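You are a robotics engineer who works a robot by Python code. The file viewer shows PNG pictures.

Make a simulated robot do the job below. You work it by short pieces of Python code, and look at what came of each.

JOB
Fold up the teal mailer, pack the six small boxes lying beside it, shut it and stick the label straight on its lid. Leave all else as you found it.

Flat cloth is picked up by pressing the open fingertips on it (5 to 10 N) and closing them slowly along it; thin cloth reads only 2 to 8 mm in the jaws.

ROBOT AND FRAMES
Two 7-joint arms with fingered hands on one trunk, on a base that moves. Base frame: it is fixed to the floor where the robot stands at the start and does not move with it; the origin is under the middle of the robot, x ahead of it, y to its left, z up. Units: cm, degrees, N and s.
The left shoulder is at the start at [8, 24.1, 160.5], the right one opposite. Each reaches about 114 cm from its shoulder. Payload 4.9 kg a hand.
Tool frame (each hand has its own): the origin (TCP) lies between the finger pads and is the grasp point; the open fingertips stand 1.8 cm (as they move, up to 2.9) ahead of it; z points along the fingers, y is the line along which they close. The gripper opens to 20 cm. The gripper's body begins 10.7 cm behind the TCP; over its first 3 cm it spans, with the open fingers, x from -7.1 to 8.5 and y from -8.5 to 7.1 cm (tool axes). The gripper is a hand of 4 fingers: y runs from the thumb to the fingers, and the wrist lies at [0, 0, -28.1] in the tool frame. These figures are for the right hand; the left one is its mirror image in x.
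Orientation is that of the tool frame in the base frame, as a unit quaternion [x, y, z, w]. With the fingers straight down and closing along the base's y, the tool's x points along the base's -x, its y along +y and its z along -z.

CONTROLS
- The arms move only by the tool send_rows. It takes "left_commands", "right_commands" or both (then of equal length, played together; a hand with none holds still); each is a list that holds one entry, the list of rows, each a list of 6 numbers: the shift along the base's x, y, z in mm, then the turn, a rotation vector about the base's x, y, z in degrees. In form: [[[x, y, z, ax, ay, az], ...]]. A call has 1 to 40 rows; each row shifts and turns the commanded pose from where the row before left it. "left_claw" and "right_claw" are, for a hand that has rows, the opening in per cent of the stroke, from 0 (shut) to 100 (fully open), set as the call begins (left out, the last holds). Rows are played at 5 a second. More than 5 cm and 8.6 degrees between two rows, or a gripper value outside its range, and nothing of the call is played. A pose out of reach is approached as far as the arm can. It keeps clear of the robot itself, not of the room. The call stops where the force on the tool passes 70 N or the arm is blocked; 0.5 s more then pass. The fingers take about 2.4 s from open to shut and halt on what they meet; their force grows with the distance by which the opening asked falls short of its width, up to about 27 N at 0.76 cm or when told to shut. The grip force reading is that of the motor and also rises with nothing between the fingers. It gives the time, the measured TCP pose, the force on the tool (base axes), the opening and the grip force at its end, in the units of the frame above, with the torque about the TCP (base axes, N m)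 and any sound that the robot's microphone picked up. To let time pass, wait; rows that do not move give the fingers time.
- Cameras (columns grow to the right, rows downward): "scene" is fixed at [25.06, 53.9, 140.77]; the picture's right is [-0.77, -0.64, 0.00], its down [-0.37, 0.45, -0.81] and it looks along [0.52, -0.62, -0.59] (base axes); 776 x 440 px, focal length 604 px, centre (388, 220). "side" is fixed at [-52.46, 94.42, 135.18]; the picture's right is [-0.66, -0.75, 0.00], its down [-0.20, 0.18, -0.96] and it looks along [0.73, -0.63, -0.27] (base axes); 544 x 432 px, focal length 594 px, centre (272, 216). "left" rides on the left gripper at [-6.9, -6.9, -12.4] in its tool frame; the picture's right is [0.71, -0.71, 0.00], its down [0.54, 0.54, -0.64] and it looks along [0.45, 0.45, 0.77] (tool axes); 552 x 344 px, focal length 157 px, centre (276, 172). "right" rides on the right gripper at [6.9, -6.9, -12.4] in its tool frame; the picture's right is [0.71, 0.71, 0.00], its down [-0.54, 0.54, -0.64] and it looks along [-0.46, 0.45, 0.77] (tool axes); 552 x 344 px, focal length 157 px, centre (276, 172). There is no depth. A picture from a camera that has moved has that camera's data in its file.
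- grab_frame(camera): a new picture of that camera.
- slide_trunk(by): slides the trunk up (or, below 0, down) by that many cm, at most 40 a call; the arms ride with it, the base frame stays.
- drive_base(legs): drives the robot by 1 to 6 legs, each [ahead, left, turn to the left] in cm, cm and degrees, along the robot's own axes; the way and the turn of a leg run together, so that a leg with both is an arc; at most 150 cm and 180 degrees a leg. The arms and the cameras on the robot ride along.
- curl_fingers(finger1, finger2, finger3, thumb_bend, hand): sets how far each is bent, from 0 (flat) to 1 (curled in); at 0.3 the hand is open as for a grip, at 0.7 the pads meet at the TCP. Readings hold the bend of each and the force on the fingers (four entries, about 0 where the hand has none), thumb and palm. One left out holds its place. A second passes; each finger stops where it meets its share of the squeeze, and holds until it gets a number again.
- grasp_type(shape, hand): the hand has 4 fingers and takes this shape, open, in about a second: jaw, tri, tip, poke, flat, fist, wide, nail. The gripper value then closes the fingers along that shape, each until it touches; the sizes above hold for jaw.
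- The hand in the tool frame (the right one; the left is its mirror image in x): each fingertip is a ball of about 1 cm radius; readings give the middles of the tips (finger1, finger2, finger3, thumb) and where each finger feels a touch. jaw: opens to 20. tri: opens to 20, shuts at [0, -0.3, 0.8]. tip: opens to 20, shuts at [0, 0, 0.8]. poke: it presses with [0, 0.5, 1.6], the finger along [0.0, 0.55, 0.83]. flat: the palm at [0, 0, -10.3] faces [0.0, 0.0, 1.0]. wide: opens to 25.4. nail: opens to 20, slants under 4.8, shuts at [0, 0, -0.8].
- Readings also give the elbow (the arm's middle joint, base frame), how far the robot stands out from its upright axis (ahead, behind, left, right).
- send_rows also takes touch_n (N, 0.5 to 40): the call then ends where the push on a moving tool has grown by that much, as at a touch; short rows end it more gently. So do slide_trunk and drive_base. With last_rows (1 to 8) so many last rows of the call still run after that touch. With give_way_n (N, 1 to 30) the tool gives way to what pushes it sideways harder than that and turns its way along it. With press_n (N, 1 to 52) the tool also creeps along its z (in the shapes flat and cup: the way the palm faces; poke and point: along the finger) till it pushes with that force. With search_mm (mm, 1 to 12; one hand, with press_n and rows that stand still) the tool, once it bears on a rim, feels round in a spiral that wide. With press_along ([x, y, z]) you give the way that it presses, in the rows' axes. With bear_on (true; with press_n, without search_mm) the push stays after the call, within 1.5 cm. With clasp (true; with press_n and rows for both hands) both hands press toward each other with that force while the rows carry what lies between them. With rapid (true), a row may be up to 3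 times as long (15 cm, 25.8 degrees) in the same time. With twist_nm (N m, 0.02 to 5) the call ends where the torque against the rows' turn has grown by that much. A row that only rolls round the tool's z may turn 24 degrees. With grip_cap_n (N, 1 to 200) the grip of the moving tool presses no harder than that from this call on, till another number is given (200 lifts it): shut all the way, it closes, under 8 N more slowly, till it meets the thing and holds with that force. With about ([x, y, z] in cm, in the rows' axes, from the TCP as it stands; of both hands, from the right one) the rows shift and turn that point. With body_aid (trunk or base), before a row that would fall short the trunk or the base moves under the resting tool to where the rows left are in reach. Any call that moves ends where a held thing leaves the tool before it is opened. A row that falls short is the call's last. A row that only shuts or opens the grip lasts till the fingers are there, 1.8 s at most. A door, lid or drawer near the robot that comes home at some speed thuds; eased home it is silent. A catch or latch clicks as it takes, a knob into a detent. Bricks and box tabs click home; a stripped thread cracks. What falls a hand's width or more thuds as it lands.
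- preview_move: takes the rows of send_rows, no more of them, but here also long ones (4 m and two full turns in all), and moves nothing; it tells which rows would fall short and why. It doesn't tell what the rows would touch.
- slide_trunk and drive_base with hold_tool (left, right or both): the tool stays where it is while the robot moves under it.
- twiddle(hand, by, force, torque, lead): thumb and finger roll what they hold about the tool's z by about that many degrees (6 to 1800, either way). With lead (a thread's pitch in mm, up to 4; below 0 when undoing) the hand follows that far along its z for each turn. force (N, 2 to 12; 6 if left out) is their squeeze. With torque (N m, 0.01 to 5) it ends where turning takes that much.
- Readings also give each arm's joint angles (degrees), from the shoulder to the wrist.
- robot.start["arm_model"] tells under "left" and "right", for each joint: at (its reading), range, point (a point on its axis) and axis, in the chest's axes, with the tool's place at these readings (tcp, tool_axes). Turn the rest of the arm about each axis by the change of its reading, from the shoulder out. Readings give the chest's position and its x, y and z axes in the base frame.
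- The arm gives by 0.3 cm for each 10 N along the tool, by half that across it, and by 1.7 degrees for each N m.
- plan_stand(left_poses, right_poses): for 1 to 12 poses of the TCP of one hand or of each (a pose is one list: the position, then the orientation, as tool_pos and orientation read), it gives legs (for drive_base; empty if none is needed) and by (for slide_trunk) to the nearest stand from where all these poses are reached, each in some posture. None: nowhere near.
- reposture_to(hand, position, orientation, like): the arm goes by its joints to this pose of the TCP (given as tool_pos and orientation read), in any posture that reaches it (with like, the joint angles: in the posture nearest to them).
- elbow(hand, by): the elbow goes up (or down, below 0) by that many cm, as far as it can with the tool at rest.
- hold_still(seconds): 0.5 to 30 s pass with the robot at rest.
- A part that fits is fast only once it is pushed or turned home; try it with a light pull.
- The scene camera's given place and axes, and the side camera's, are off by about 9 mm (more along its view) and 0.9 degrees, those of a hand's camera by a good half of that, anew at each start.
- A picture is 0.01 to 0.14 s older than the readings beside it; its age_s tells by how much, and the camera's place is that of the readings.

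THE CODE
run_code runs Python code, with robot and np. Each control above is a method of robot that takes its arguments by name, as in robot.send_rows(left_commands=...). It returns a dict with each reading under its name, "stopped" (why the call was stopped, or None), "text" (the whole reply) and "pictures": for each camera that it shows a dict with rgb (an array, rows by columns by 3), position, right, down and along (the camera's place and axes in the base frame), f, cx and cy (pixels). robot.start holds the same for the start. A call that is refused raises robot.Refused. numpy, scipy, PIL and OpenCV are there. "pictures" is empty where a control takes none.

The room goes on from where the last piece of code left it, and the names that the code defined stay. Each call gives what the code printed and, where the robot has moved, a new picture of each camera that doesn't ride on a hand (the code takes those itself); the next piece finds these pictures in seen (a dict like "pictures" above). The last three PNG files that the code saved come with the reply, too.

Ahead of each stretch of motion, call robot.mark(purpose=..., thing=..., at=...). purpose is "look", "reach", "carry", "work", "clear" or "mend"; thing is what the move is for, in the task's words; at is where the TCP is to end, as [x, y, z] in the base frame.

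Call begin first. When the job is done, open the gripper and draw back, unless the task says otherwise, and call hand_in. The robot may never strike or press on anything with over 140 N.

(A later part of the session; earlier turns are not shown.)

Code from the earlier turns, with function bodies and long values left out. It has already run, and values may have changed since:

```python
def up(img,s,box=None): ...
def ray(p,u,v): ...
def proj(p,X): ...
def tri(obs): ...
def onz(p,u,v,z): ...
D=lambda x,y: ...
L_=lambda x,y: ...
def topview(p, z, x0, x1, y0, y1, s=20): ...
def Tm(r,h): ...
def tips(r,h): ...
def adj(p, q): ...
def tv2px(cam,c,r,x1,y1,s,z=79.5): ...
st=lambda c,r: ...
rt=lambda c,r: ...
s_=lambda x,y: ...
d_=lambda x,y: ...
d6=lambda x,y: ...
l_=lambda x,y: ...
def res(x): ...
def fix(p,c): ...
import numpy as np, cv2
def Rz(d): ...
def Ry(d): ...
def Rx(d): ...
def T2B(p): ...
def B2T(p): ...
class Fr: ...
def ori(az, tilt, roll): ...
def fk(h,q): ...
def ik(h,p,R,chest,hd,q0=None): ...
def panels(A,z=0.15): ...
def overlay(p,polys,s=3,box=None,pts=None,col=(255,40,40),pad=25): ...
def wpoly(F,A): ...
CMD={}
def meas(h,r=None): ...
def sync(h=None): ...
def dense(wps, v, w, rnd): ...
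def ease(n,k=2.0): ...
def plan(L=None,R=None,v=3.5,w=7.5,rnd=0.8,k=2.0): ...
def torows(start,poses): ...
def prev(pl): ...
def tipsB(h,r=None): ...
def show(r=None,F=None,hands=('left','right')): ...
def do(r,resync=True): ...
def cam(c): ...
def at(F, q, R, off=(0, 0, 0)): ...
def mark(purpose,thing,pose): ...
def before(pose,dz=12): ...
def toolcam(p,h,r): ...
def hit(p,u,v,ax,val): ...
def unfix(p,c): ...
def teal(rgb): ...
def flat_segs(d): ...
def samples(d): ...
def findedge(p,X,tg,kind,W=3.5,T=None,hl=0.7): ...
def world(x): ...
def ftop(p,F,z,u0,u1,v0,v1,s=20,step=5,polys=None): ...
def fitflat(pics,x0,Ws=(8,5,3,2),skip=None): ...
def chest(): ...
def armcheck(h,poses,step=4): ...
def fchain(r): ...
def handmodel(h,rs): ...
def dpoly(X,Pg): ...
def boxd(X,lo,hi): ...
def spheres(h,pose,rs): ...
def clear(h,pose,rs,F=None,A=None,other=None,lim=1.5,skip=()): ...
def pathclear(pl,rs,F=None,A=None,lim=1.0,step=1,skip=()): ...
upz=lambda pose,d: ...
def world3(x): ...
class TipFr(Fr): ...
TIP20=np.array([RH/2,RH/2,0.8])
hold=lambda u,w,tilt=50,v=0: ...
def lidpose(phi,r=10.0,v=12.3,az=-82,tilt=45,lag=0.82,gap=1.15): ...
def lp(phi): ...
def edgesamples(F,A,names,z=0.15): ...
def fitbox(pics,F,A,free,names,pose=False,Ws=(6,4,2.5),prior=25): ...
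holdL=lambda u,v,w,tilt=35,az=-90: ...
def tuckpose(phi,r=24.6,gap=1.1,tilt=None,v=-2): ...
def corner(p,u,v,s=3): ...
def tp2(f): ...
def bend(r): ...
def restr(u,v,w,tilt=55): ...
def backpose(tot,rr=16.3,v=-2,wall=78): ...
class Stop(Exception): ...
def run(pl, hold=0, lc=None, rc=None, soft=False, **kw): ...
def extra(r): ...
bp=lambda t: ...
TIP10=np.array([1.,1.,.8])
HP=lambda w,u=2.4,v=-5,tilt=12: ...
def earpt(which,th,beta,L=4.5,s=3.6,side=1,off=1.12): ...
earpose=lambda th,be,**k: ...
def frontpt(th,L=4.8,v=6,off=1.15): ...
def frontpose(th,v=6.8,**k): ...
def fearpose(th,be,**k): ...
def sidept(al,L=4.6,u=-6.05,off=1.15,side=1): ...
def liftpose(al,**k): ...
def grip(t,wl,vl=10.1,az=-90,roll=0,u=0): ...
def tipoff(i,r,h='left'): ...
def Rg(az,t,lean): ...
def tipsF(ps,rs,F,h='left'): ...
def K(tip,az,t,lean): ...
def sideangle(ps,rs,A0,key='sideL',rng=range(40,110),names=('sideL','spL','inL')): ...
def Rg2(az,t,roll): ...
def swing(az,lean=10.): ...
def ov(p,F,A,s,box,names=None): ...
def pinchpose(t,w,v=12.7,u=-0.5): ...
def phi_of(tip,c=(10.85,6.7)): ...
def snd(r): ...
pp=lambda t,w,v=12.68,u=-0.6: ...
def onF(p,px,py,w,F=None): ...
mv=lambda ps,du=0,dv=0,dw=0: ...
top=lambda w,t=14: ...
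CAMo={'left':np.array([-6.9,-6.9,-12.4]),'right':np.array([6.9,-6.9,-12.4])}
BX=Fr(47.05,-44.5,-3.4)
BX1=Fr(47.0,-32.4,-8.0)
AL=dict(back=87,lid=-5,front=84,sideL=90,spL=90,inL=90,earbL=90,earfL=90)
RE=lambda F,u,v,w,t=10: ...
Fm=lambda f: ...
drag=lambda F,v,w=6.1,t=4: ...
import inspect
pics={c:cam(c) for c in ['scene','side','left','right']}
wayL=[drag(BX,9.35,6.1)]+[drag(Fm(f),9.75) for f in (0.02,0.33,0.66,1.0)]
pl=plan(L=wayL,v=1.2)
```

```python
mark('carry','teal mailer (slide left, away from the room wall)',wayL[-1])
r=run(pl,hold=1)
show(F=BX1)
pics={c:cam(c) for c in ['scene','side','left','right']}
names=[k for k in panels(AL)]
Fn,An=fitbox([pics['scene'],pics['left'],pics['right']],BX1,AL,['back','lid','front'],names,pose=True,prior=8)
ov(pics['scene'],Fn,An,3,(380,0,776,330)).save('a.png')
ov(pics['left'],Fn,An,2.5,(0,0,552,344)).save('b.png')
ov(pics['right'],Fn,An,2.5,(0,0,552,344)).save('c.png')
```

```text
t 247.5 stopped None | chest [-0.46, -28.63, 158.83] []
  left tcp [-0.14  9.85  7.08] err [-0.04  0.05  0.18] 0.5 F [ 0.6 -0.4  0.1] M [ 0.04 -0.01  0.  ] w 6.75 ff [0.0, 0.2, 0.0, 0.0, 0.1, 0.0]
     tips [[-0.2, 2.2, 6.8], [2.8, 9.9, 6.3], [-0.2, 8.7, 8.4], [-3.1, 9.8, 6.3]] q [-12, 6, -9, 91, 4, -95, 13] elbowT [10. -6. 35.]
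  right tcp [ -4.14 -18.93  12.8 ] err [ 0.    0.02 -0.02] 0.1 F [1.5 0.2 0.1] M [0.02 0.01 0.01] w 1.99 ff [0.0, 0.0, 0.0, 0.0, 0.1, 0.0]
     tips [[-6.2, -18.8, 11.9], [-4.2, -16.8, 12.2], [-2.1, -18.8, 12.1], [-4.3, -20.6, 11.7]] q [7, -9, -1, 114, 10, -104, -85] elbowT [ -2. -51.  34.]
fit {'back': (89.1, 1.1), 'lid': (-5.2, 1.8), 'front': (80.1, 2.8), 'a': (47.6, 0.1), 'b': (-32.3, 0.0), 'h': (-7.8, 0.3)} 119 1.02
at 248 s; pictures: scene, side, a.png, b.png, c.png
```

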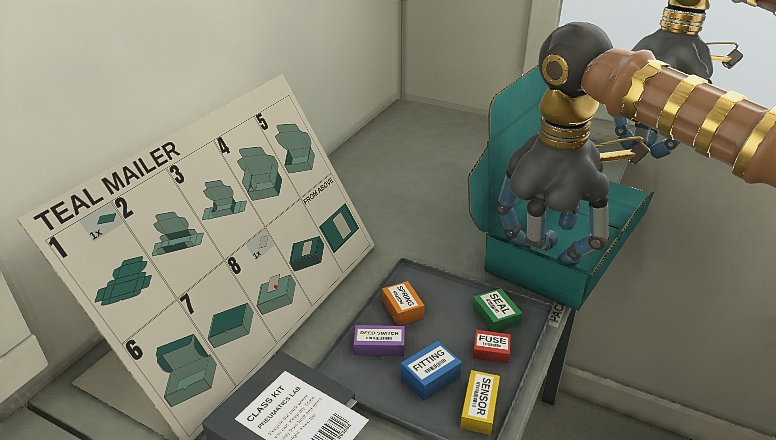

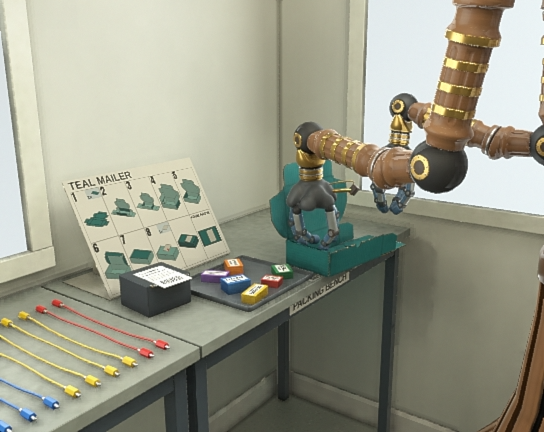

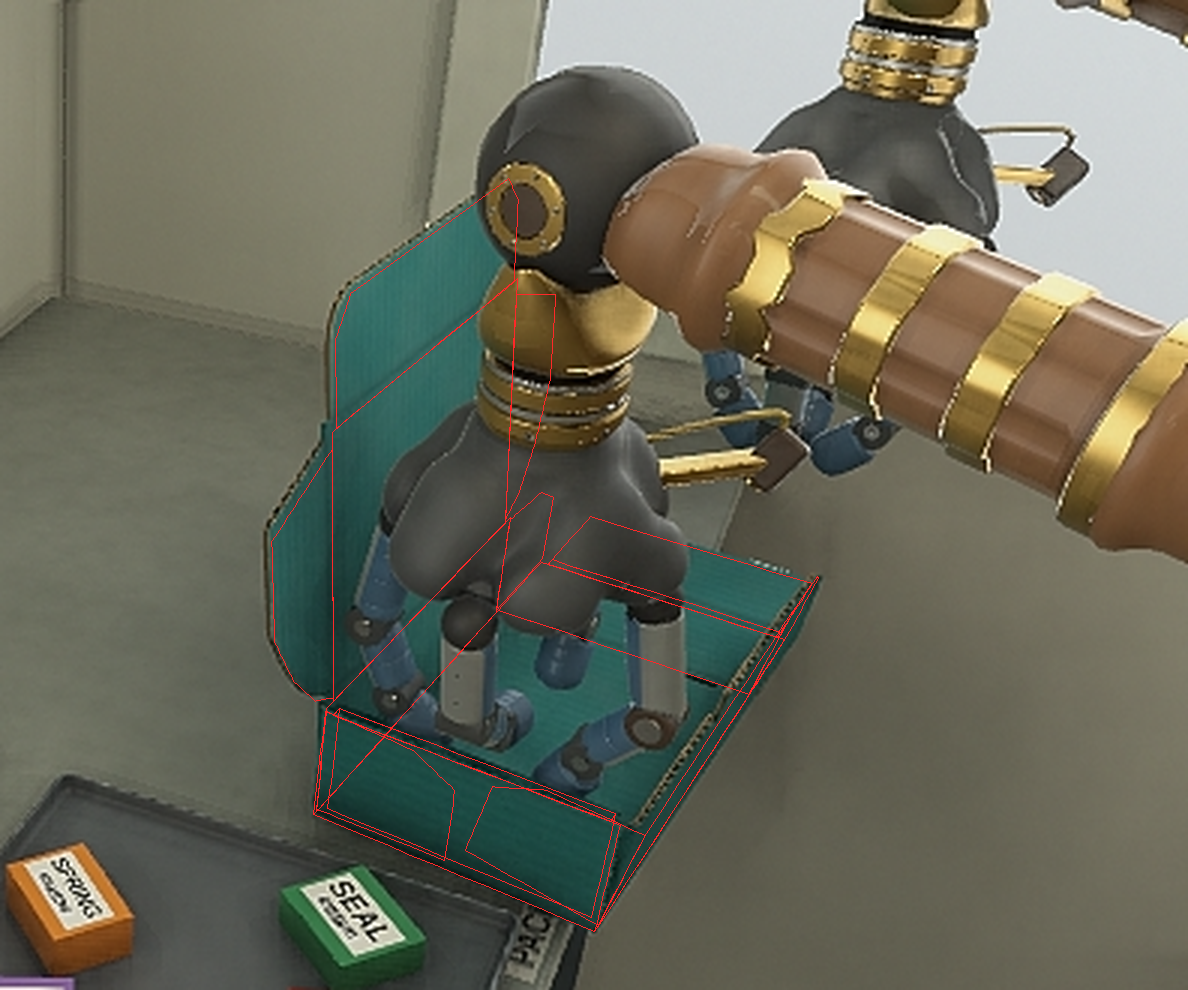

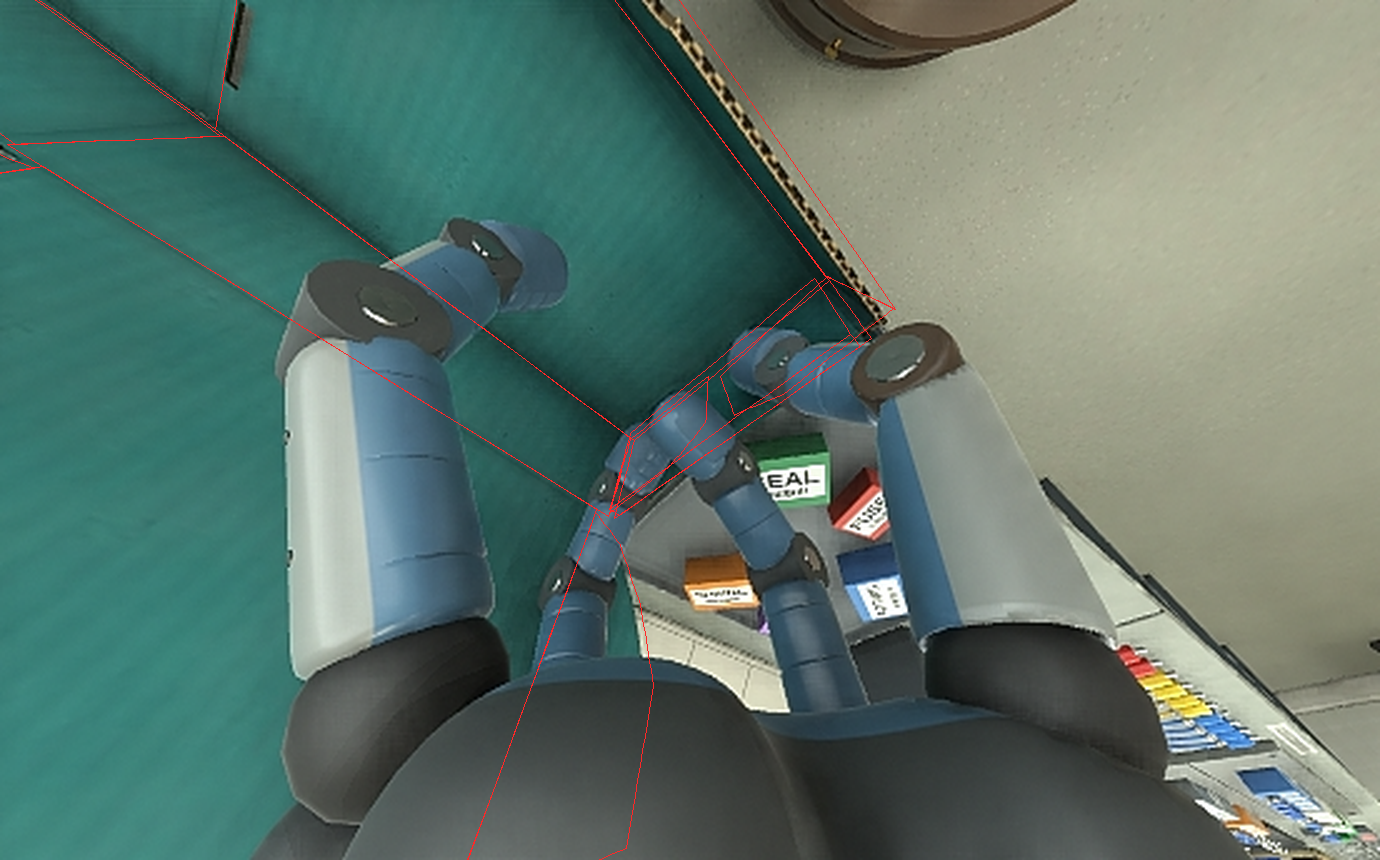

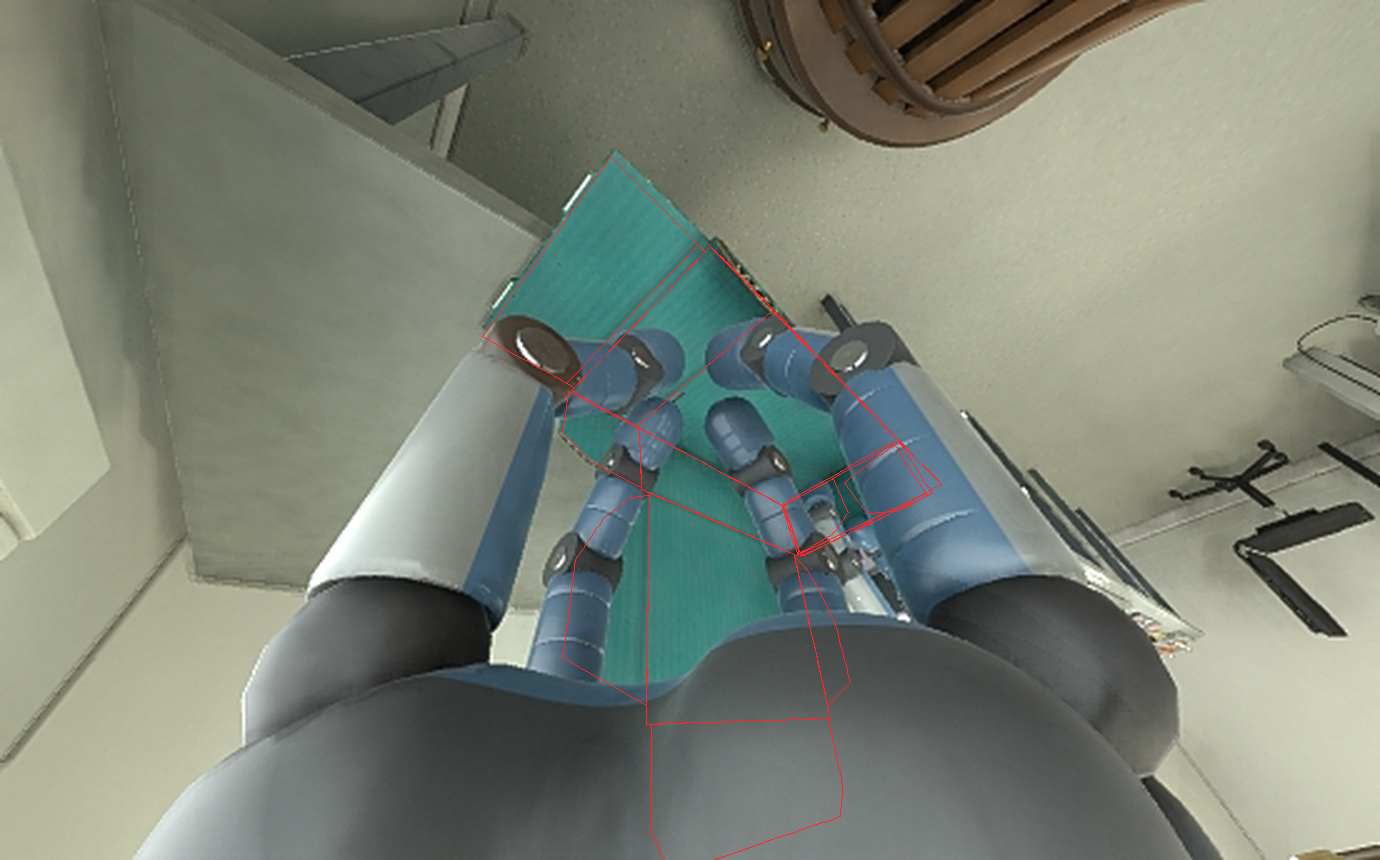

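```python
for pp_ in (['left'],['right'],['left','right'],['scene']):
    Fn,An=fitbox([pics[c] for c in pp_],Fr(47.5,-32.3,-7.8),dict(AL,front=85),['lid'],names,pose=True,prior=8,Ws=(4,3,2.5))
BXo=BX
BX=Fr(47.5,-32.35,-7.8); AL.update(back=88,front=85)
uB=BX.R[:,0]; vB=BX.R[:,1]
print(BX.R.round(2),CAMo if not callable(CAMo) else 'fn',TIP10,TIP20)
for roll in (-135,-45,45,135):
    for v_,u_,t_ in ((4,1.5,10),(5,1.5,10)):
        ps=at(BX,[u_,v_,2.1],ori(0,t_,roll),(0,0,0))
        print(roll,v_,'cam',BX.inv(ps[0]+ps[1]@np.array([-6.9,-6.9,-12.4])).round(1),clear('left',ps,[2]*4,BX,AL,lim=2.0))
    armcheck('left',[ps])
print('cam now',BX.inv(CMD['left'][0]+CMD['left'][1]@np.array([-6.9,-6.9,-12.4])).round(1))
```

```text
fit {'lid': (-6.0, 5.4), 'a': (47.7, 0.2), 'b': (-32.1, 0.1), 'h': (-7.6, 0.8)} 11 0.14
fit {'lid': (-18.8, 1.8), 'a': (48.4, 0.1), 'b': (-32.6, 0.1), 'h': (-10.9, 0.5)} 39 0.7
fit {'lid': (-4.7, 4.8), 'a': (47.6, 0.0), 'b': (-32.1, 0.0), 'h': (-8.3, 0.2)} 51 1.47
fit {'lid': (-1.2, 0.6), 'a': (47.5, 0.1), 'b': (-32.3, 0.1), 'h': (-8.6, 0.5)} 55 0.33
[[ 1.   -0.07  0.  ]
 [ 0.07  1.    0.  ]
 [ 0.    0.    1.  ]] {'left': array([ -6.9,  -6.9, -12.4]), 'right': array([  6.9,  -6.9, -12.4])} [1.  1.  0.8] [1.5 1.5 0.8]
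-135 4 cam [-0.7 13.8 14.3] {'table': (-0.0, 'f1tip'), 'base': (-0.2, 'f1tip'), 'back': (1.6, 'thmid'), 'earbL': (1.8, 'thmid'), 'lid': (1.5, 'thmid'), 'earfL': (1.6, 'f1prox'), 'sideL': (1.9, 'f1prox'), 'spL': (1.2, 'f1prox'), 'inL': (1.2, 'f1prox')}
-135 5 cam [-0.7 14.8 14.3] {'table': (-0.0, 'f1tip'), 'base': (-0.2, 'f1tip'), 'back': (1.6, 'thmid'), 'earbL': (0.9, 'thmid'), 'lid': (1.5, 'thmid'), 'wingL': (1.7, 'thmid'), 'earfL': (0.6, 'f1mid'), 'sideL': (0.9, 'f1prox'), 'spL': (0.3, 'f1prox'), 'inL': (0.3, 'f1prox')}
l [ 50. -28.   2.] [ -10.    6.  -20.   83.   -2.  -80. -112.] 0.0 elbow [ 9. -6. 35.] wrist [ 45. -27.  30.]
l [ 50. -28.   2.] [ -11.    6.  -20.   83.   -2.  -80. -112.] 0.0 elbow [ 9. -7. 35.] wrist [ 45. -27.  30.]
-45 4 cam [ 9.  4. 16.] {'table': (-0.0, 'f2tip'), 'base': (-0.2, 'f2tip'), 'back': (1.6, 'thmid'), 'earbL': (1.8, 'f1mid'), 'lid': (-1.6, 'cam'), 'tuck': (2.0, 'cam'), 'earfL': (1.6, 'f2prox'), 'sideL': (1.9, 'f2prox'), 'spL': (1.2, 'f2prox'), 'inL': (1.2, 'f2prox')}
-45 5 cam [ 9.  5. 16.] {'table': (-0.0, 'f2tip'), 'base': (-0.2, 'f2tip'), 'back': (1.6, 'thmid'), 'earbL': (0.9, 'f1mid'), 'lid': (-1.6, 'cam'), 'tuck': (2.0, 'cam'), 'wingL': (1.7, 'f1mid'), 'earfL': (0.6, 'f2mid'), 'sideL': (0.9, 'f2prox'), 'spL': (0.3, 'f2prox'), 'inL': (0.3, 'f2prox')}
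l [ 50. -28.   2.] [-23.   5.  -6.  83.  -3. -79. 156.] 0.0 elbow [ 9. -7. 35.] wrist [ 45. -27.  30.]
l [ 50. -28.   2.] [-23.   5.  -6.  83.  -3. -79. 156.] 0.0 elbow [ 9. -7. 35.] wrist [ 45. -27.  30.]
45 4 cam [-0.7 -5.8 14.3] {'table': (-0.0, 'f3tip'), 'base': (-0.2, 'f3tip'), 'back': (1.6, 'f2mid'), 'earbL': (1.8, 'f2mid'), 'lid': (1.5, 'f2mid'), 'earfL': (1.6, 'f3prox'), 'sideL': (1.9, 'f3prox'), 'spL': (1.2, 'f3prox'), 'inL': (1.2, 'f3prox')}
45 5 cam [-0.7 -4.8 14.3] {'table': (-0.0, 'f3tip'), 'base': (-0.2, 'f3tip'), 'back': (1.6, 'f2mid'), 'earbL': (0.9, 'f2mid'), 'lid': (1.5, 'f2mid'), 'wingL': (1.7, 'f2mid'), 'earfL': (0.6, 'f3mid'), 'sideL': (0.9, 'f3prox'), 'spL': (0.3, 'f3prox'), 'inL': (0.3, 'f3prox')}
l [ 50. -28.   2.] [-19.   5. -11.  83.  -3. -79.  67.] 0.0 elbow [ 9. -7. 35.] wrist [ 45. -27.  30.]
l [ 50. -28.   2.] [-19.   5. -10.  83.  -3. -79.  67.] 0.0 elbow [ 9. -7. 35.] wrist [ 45. -27.  30.]
135 4 cam [-10.3   4.   12.6] {'table': (-0.0, 'f1tip'), 'base': (-0.2, 'f1tip'), 'back': (1.6, 'f2mid'), 'earbL': (1.8, 'f3mid'), 'lid': (1.5, 'f2mid'), 'earfL': (1.6, 'thprox'), 'sideL': (1.9, 'thprox'), 'spL': (1.2, 'thprox'), 'inL': (1.2, 'thprox')}
135 5 cam [-10.3   5.   12.6] {'table': (-0.0, 'f1tip'), 'base': (-0.2, 'f1tip'), 'back': (1.6, 'f2mid'), 'earbL': (0.9, 'f3mid'), 'lid': (1.5, 'f2mid'), 'wingL': (1.7, 'f3mid'), 'earfL': (0.6, 'thmid'), 'sideL': (0.9, 'thprox'), 'spL': (0.3, 'thprox'), 'inL': (0.3, 'thprox')}
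l [ 50. -28.   2.] [-15.   6. -15.  83.  -2. -80. -23.] 0.0 elbow [ 9. -7. 35.] wrist [ 45. -27.  30.]
l [ 50. -28.   2.] [-15.   6. -15.  83.  -2. -79. -23.] 0.0 elbow [ 9. -7. 35.] wrist [ 45. -27.  30.]
cam now [-7.5  3.7 19.7]
at 248 s; pictures: none, as the robot has not moved
```

```python
BX=Fr(47.55,-32.25,-8.1); uB=BX.R[:,0]; vB=BX.R[:,1]
print(tipsF(at(BX,[0,0,0],ori(0,10,135)),[2]*4,BX))
TIPL=np.array([-1,-1,0.8])  # near pair f1+thumb at 10 %
HL=lambda w,u=1.3,v=4,t=10: at(BX,[u,v,w],ori(0,t,135),TIPL)
wayL=[at(BX,[-0.1,7.6,9.0],ori(-60,4,30)),HL(5.5,u=0.3,v=4.3),HL(1.55,u=0.3)]
print(tipsF(wayL[0],[2]*4,BX),tipsF(wayL[-1],[2]*4,BX))
wayR=[RE(BX,-0.5,-18.6,10.0),RE(BX,-0.2,-18.0,7.5)]
pl=plan(L=wayL,R=wayR,v=2.0,w=6)
print(len(pl['left']))
pathclear(pl,{'left':[2]*4,'right':[10.5]*4},BX,AL,lim=1.2,step=2)
prev(pl)
for v_,w_,r_ in ((-18,6,10.5),(-18,4.2,10.5),(-17,4.2,10.5),(-15.8,4.2,10.5),(-15.8,4.2,8.6),(-15.5,4.2,6),(-15,4.2,3.5),(-13,4.2,3.5),(-10.9,4.2,3.5)):
    print(v_,w_,r_,clear('right',RE(BX,0,v_,w_),[r_]*4,BX,AL,other=(wayL[-1],[2]*4),lim=1.5))
```

```text
[[-1.25380994 -1.41421356 -1.03342181]
 [ 1.53164702 -1.41421356 -0.54227059]
 [ 1.53164702  1.41421356 -0.54227059]
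 [-1.25380994  1.41421356 -1.03342181]]
[[-0.074207    5.55532522  8.32277052]
 [ 1.92668461  7.55378089  8.27170523]
 [-0.06998782  9.54801737  8.081127  ]
 [-2.07087944  7.5495617   8.13219229]] [[0.3        2.58578644 1.55      ]
 [3.08545696 2.58578644 2.04115122]
 [3.08545696 5.41421356 2.04115122]
 [0.3        5.41421356 1.55      ]]
13
0 l {'earbL': (0.8, 'f3tip'), 'earfL': (0.2, 'f3tip'), 'sideL': (-0.8, 'f3dist'), 'spL': (-0.9, 'f3tip'), 'inL': (-0.9, 'f3tip')}
2 l {'spL': (0.8, 'f3dist'), 'inL': (0.8, 'f3dist')}
4 l {'spL': (1.1, 'f3dist'), 'inL': (1.1, 'f3dist')}
12 l {'table': (0.5, 'f1tip'), 'base': (0.3, 'f1tip')}
preview 13 rows: every row is in reach
left fingertips at the last pose, as now bent (base frame): [[49.6, -23.1, 81.0], [56.8, -19.3, 82.3], [53.4, -18.3, 83.8], [52.3, -15.4, 81.6]]
right fingertips at the last pose, as now bent (base frame): [[52.3, -39.8, 87.4], [54.0, -37.6, 87.7], [56.3, -39.6, 87.5], [54.4, -41.6, 87.2]]
-18 6 10.5 {}
-18 4.2 10.5 {'table': (1.3, 'thtip'), 'earfR': (1.5, 'f1dist')}
-17 4.2 10.5 {'table': (1.3, 'thtip'), 'wingR': (1.2, 'f3prox'), 'earfR': (1.4, 'f1dist')}
-15.8 4.2 10.5 {'table': (1.3, 'thtip'), 'wingR': (0.1, 'f3prox'), 'earfR': (1.2, 'f1dist'), 'inR': (1.4, 'thtip')}
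-15.8 4.2 8.6 {'earbR': (-0.0, 'f3tip'), 'wingR': (0.2, 'f3prox'), 'earfR': (-0.3, 'f1dist'), 'inR': (1.4, 'thtip')}
-15.5 4.2 6 {'earbR': (-0.7, 'f3dist'), 'wingR': (0.1, 'f3prox'), 'earfR': (-0.5, 'f1dist')}
-15 4.2 3.5 {'earbR': (1.0, 'f3mid'), 'wingR': (0.5, 'f3prox'), 'earfR': (1.3, 'f1mid')}
-13 4.2 3.5 {'earbR': (0.9, 'f3mid'), 'wingR': (-0.3, 'f3mid'), 'earfR': (1.2, 'f1mid'), 'otherhand': (3.5, 'f2prox')}
-10.9 4.2 3.5 {'back': (0.8, 'f3mid'), 'earbR': (0.8, 'f3mid'), 'lid': (0.5, 'f3mid'), 'wingR': (-0.3, 'f3mid'), 'front': (1.1, 'f1mid'), 'earfR': (1.1, 'f1mid'), 'otherhand': (1.5, 'f2prox')}
at 248 s; pictures: scene, side
```

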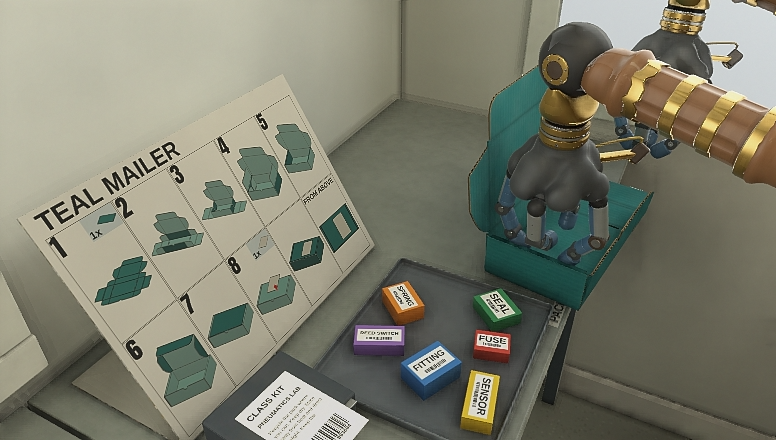

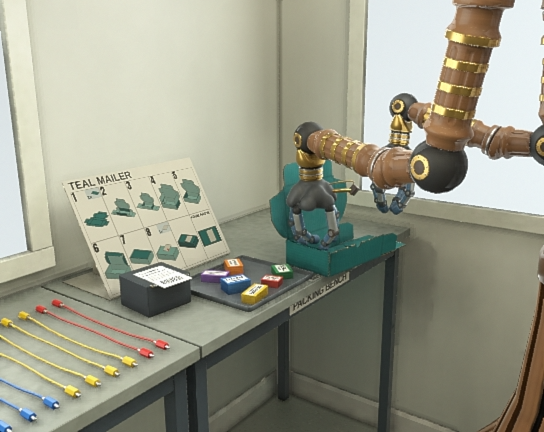

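```python
mark('reach','teal mailer: hold its floor, straddle the right ears',wayL[-1])
r=run(pl,lc=10,rc=95)
show(F=BX)
mark('work','teal mailer: hold its floor down',wayL[-1])
r=run({'left':[CMD['left']]*5},press_n=30,press_along=[0,0,-1],bear_on=True)
show(F=BX)
pics={c:cam(c) for c in ['scene','left','right']}
for pp_ in (['left'],['right'],['left','right']):
    Fn,An=fitbox([pics[c] for c in pp_],BX,AL,['lid','back','front'],names,pose=True,prior=5,Ws=(4,3,2.5))
ov(pics['left'],BX,AL,2.5,(0,0,552,344)).save('b.png')
ov(pics['right'],BX,AL,2.5,(0,0,552,344)).save('c.png')
```

```text
t 250.6 stopped None | chest [-0.42, -28.64, 158.83] []
  left tcp [1.56 4.3  2.76] err [0.01 0.3  0.18] 0.2 F [0.6 0.6 0.6] M [-0.01  0.   -0.01] w 2.03 ff [0.0, 0.1, 0.0, 0.0, 0.0, 0.0]
     tips [[0.3, 2.9, 1.7], [3.0, 3.0, 2.2], [3.0, 5.7, 2.2], [0.3, 5.7, 1.7]] q [-14, 5, -16, 85, -3, -81, -22] elbowT [ 9. -7. 34.]
  right tcp [ -0.18 -18.19   8.18] err [ 0.02 -0.05 -0.11] 0.4 F [0.2 1.  0.4] M [-0.02  0.   -0.02] w 18.82 ff [0.1, 0.0, 0.1, 0.1, 0.1, 0.0]
     tips [[-10.5, -18.0, 7.4], [-0.2, -7.6, 9.1], [10.3, -18.1, 7.4], [-0.3, -28.4, 5.6]] q [6, -4, -2, 102, 10, -98, -85] elbowT [  3. -52.  34.]
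  >> ['left_mean force: [-6.25, 2.22, 21.97]', 'left_still pressing with: 30', 'left_touch: [[-1.39, -0.48, 1.88], -, -, [-0.64, -1.78, 1.83]]', 'right_mean force: [0.01, -0.17, 0.05]']
t 252.1 stopped None | chest [-0.92, -28.62, 158.79] [('left_touch', [[-1.39, -0.48, 1.88], None, None, [-0.64, -1.78, 1.83]])]
  left tcp [1.45 4.3  2.33] err [-0.1   0.3  -0.25] 0.7 F [-8.9  4.7 31.2] M [0.23 0.6  0.01] w 1.95 ff [7.0, 0.1, 0.0, 0.0, 24.8, 0.0]
     tips [[0.4, 2.9, 1.4], [2.9, 3.0, 1.8], [2.9, 5.7, 1.8], [0.3, 5.4, 1.5]] q [-15, 6, -16, 83, -2, -81, -22] elbowT [ 9. -7. 35.]
  right tcp [ -0.15 -18.05   8.28] err [ 0.05  0.09 -0.01] 0.4 F [ 0.5 -0.4  0.7] M [-0.04  0.    0.  ] w 18.82 ff [0.0, 0.0, 0.1, 0.1, 0.1, 0.1]
     tips [[-10.5, -17.9, 7.5], [-0.2, -7.5, 9.2], [10.3, -17.9, 7.5], [-0.2, -28.3, 5.7]] q [6, -3, -2, 102, 10, -98, -85] elbowT [  3. -52.  34.]
fit {'lid': (-1.6, 2.2), 'back': (84.7, 1.1), 'front': (84.4, 0.3), 'a': (47.6, 0.0), 'b': (-32.0, 0.1), 'h': (-9.6, 0.1)} 66 0.28
fit {'lid': (-3.6, 2.2), 'back': (87.2, 1.5), 'front': (86.8, 1.7), 'a': (47.4, 0.2), 'b': (-32.0, 0.1), 'h': (-9.9, 0.5)} 34 0.35
fit {'lid': (-3.0, 2.5), 'back': (85.5, 1.3), 'front': (84.4, 0.3), 'a': (47.6, 0.0), 'b': (-32.0, 0.0), 'h': (-9.6, 0.1)} 103 0.5
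at 252 s; pictures: scene, side, b.png, c.png
```

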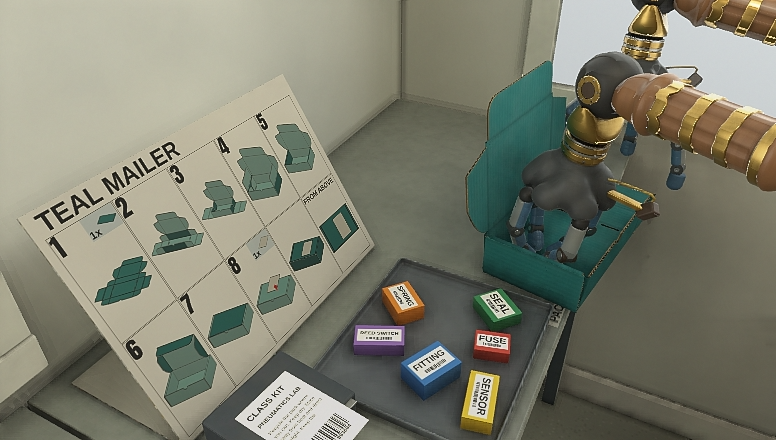

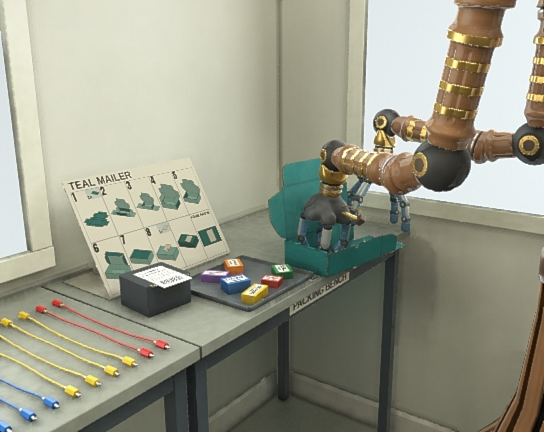

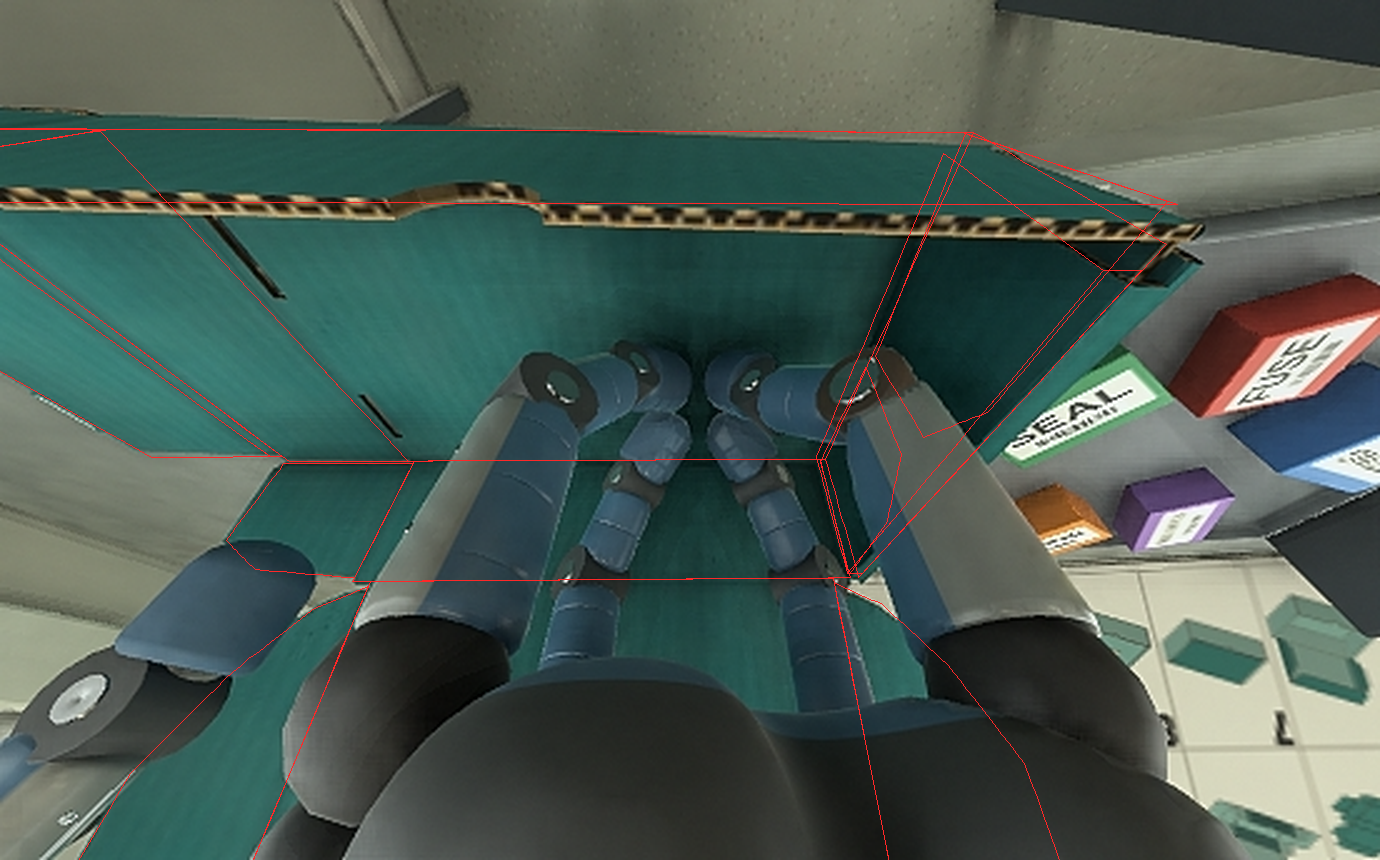

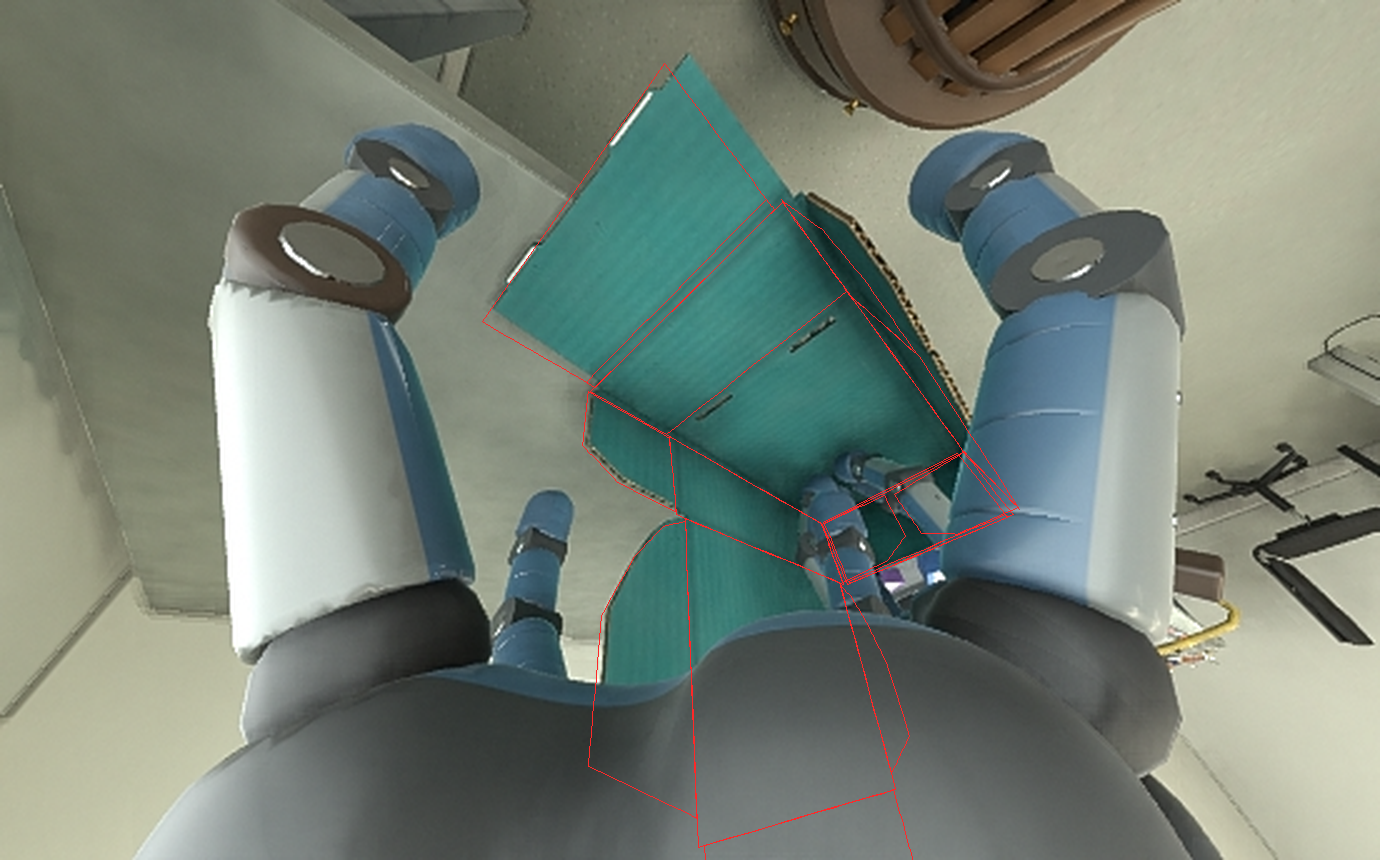

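```python
BX=Fr(47.6,-32.0,-9.6); uB=BX.R[:,0]; vB=BX.R[:,1]; AL.update(back=86,front=84.5,lid=-3)
wayR=[RE(BX,0,-17.9,4.6),RE(BX,0,-15.9,3.9)]
pl=plan(R=wayR,v=1.5)
pathclear(pl,{'left':[2]*4,'right':[10.4]*4},BX,AL,lim=0.5,step=1)
mark('reach','teal mailer: right ears',wayR[-1])
r=run(pl)
show(F=BX,hands=('right',))
p_end=RE(BX,0,-15.0,3.9)
mark('work','teal mailer: fold the right ears in',p_end)
ps0=CMD['right']
rowsR=[ps0]*4+[RE(BX,0,v_,3.9) for v_ in np.linspace(-15.9,-15.0,7)[1:]]
r=run({'right':rowsR},rc=25,soft=True)
show(F=BX)
pics={c:cam(c) for c in ['left','right']}
ov(pics['left'],BX,AL,2.5,(0,0,552,344)).save('b.png')
ov(pics['right'],BX,AL,2.5,(0,0,552,344)).save('c.png')
```

```text
4 r {'wingR': (0.4, 'f3prox')}
  >> ['left_still pressing with: 30', 'left_touch: [[-1.8, -0.75, 1.86], -, -, [-0.65, -2.02, 1.92]]']
t 254.3 stopped None | chest [-0.76, -28.64, 158.69] [('left_touch', [[-1.8, -0.75, 1.86], None, None, [-0.65, -2.02, 1.92]])]
  right tcp [ -0.05 -16.14   4.7 ] err [-0.05 -0.1   0.01] 0.3 F [0.8 0.9 0.3] M [0.02 0.01 0.03] w 18.82 ff [0.0, 0.0, 0.1, 0.1, 0.0, 0.0]
     tips [[-10.4, -15.9, 3.9], [-0.0, -5.6, 5.7], [10.4, -16.1, 4.0], [-0.1, -26.3, 2.2]] q [4, -4, -3, 97, 9, -92, -81] elbowT [  2. -52.  34.]
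  >> ['left_still pressing with: 30', 'left_touch: [[-1.7, -0.39, 1.92], -, -, [-0.63, -2.0, 1.85]]', 'right_touch: [[3.04, 0.78, 0.97], -, [-3.01, 0.69, 0.87], -]']
t 260.0 stopped None | chest [-0.86, -28.58, 158.7] [('left_touch', [[-1.7, -0.39, 1.92], None, None, [-0.63, -2.0, 1.85]]), ('right_touch', [[3.04, 0.78, 0.97], None, [-3.01, 0.69, 0.87], None])]
  left tcp [1.37 3.98 2.5 ] err [-0.07  0.2  -0.08] 0.5 F [-5.8  2.9 31. ] M [ 0.06  0.55 -0.09] w 2.04 ff [14.5, 0.0, 0.0, 0.0, 16.5, 0.0]
     tips [[0.3, 2.5, 1.5], [2.9, 2.7, 2.0], [2.8, 5.4, 2.0], [0.1, 5.2, 1.6]] q [-14, 6, -16, 83, -2, -80, -22] elbowT [ 9. -7. 35.]
  right tcp [-1.000e-02 -1.531e+01  4.710e+00] err [-0.01 -0.17  0.02] 0.3 F [-0.4 -0.5  0.3] M [-0.02 -0.01 -0.02] w 4.98 ff [0.8, 0.0, 0.8, 0.0, 0.0, 0.0]
     tips [[-3.6, -15.2, 3.9], [-0.0, -11.7, 4.5], [3.5, -15.1, 4.0], [0.0, -18.5, 3.4]] q [4, -3, -4, 97, 9, -92, -80] elbowT [  3. -52.  34.]
at 260 s; pictures: scene, side, b.png, c.png
```

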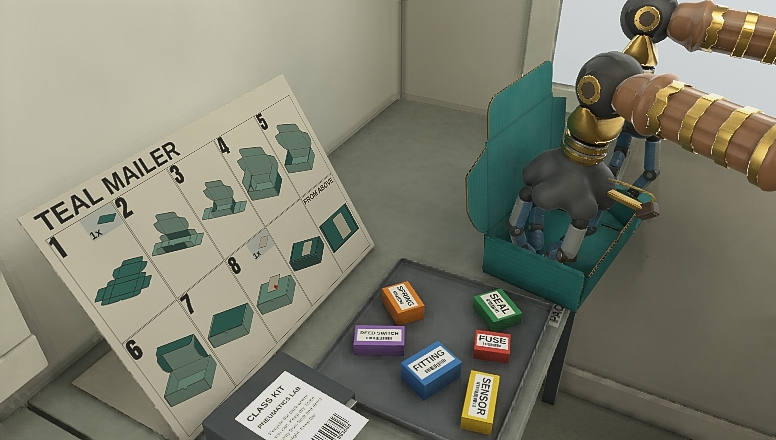

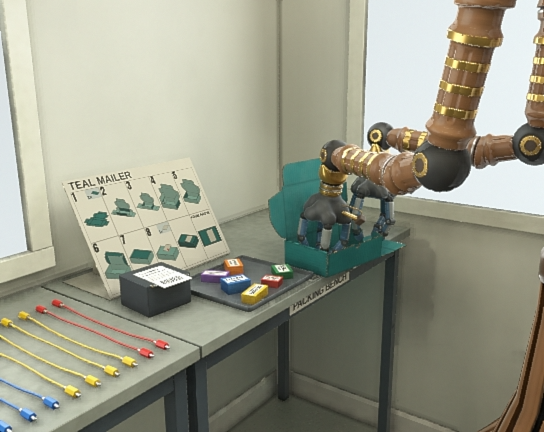

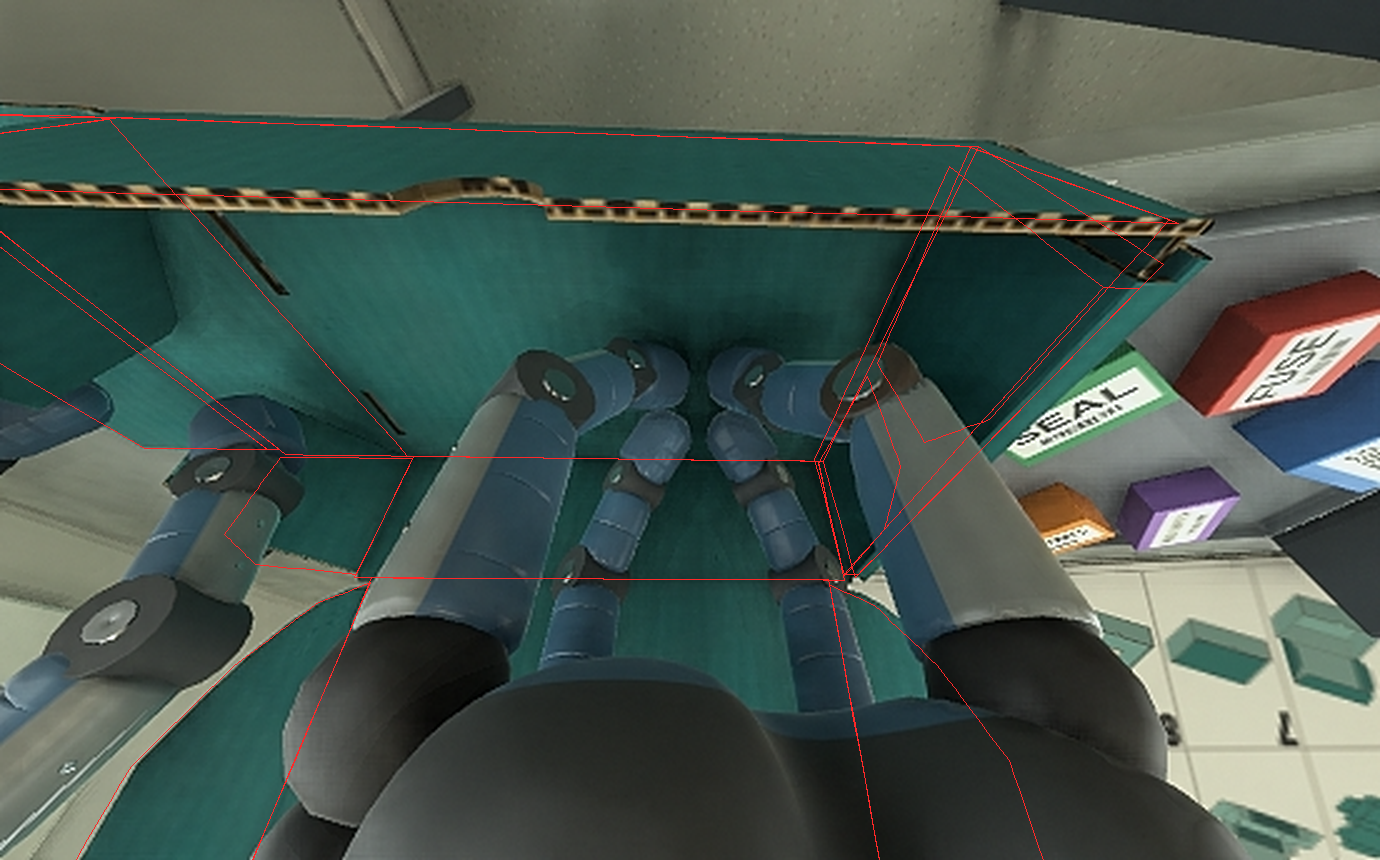

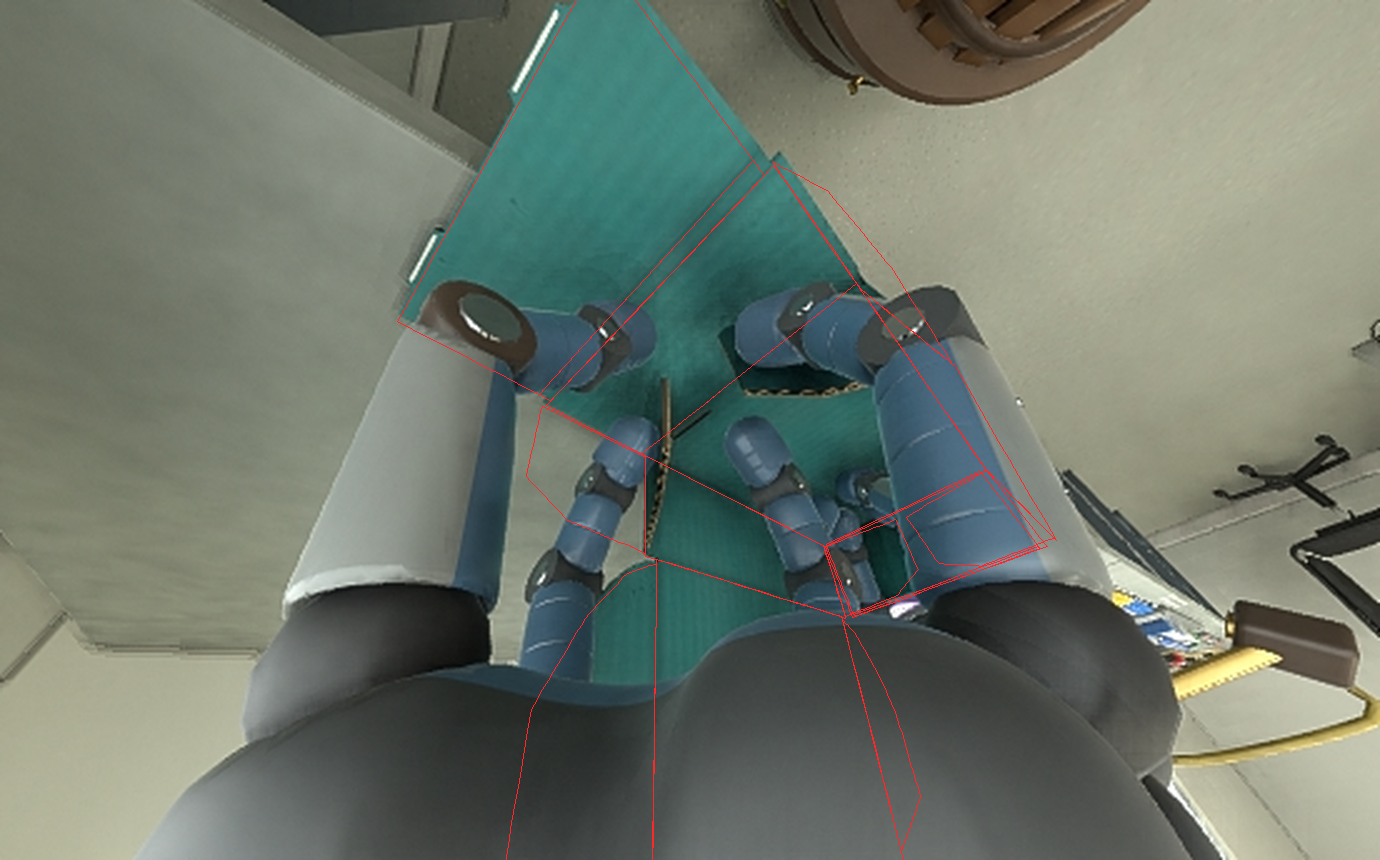

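```python
pe=RE(BX,0,-10.9,3.9)
pl=plan(R=[pe],v=0.9)
mark('work','teal mailer: fold the right ears in',pe)
r=run(pl,hold=1,soft=True)
show(F=BX)
pics={c:cam(c) for c in ['left','right']}
A1=dict(AL,earbR=115,earfR=115)
Fn,An=fitbox([pics['left'],pics['right']],BX,A1,['earbR','earfR'],['earbR','earfR'],Ws=(10,6,3))
ov(pics['left'],BX,An,2.5,(0,0,552,344)).save('b.png')
ov(pics['right'],BX,An,2.5,(0,0,552,344)).save('c.png')
```

```text
>> ['left_still pressing with: 30', 'left_touch: [[-1.83, -0.47, 1.86], -, -, [-0.53, -2.04, 1.97]]', 'right_touch: [[6.01, 0.96, -0.99], -, [-5.99, 0.95, -0.86], -]']
t 262.1 stopped None | chest [-0.85, -28.62, 158.69] [('left_touch', [[-1.83, -0.47, 1.86], None, None, [-0.53, -2.04, 1.97]]), ('right_touch', [[6.01, 0.96, -0.99], None, [-5.99, 0.95, -0.86], None])]
  left tcp [1.42 3.95 2.57] err [-0.02  0.16 -0.01] 0.6 F [-5.4  2.4 31.6] M [0.17 0.59 0.05] w 1.87 ff [9.0, 0.0, 0.0, 0.0, 22.2, 0.0]
     tips [[0.3, 2.5, 1.5], [2.9, 2.7, 2.0], [2.8, 5.4, 2.0], [0.2, 5.3, 1.5]] q [-15, 6, -16, 83, -2, -81, -22] elbowT [10. -7. 34.]
  right tcp [ -0.17 -11.12   4.71] err [-0.17 -0.08  0.02] 0.3 F [-1.7 -4.1 -0.8] M [ 0.07 -0.13 -0.08] w 4.97 ff [1.8, 0.0, 3.7, 0.0, 0.0, 0.0]
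     tips [[-3.5, -11.0, 3.9], [-0.2, -7.5, 4.5], [3.4, -11.0, 3.8], [-0.2, -14.3, 3.3]] q [2, -2, -6, 96, 9, -91, -75] elbowT [  4. -52.  34.]
fit {'earbR': (160.2, 5.3), 'earfR': (115.0, 25.0)} 5 3.1
at 262 s; pictures: scene, side, b.png, c.png
```

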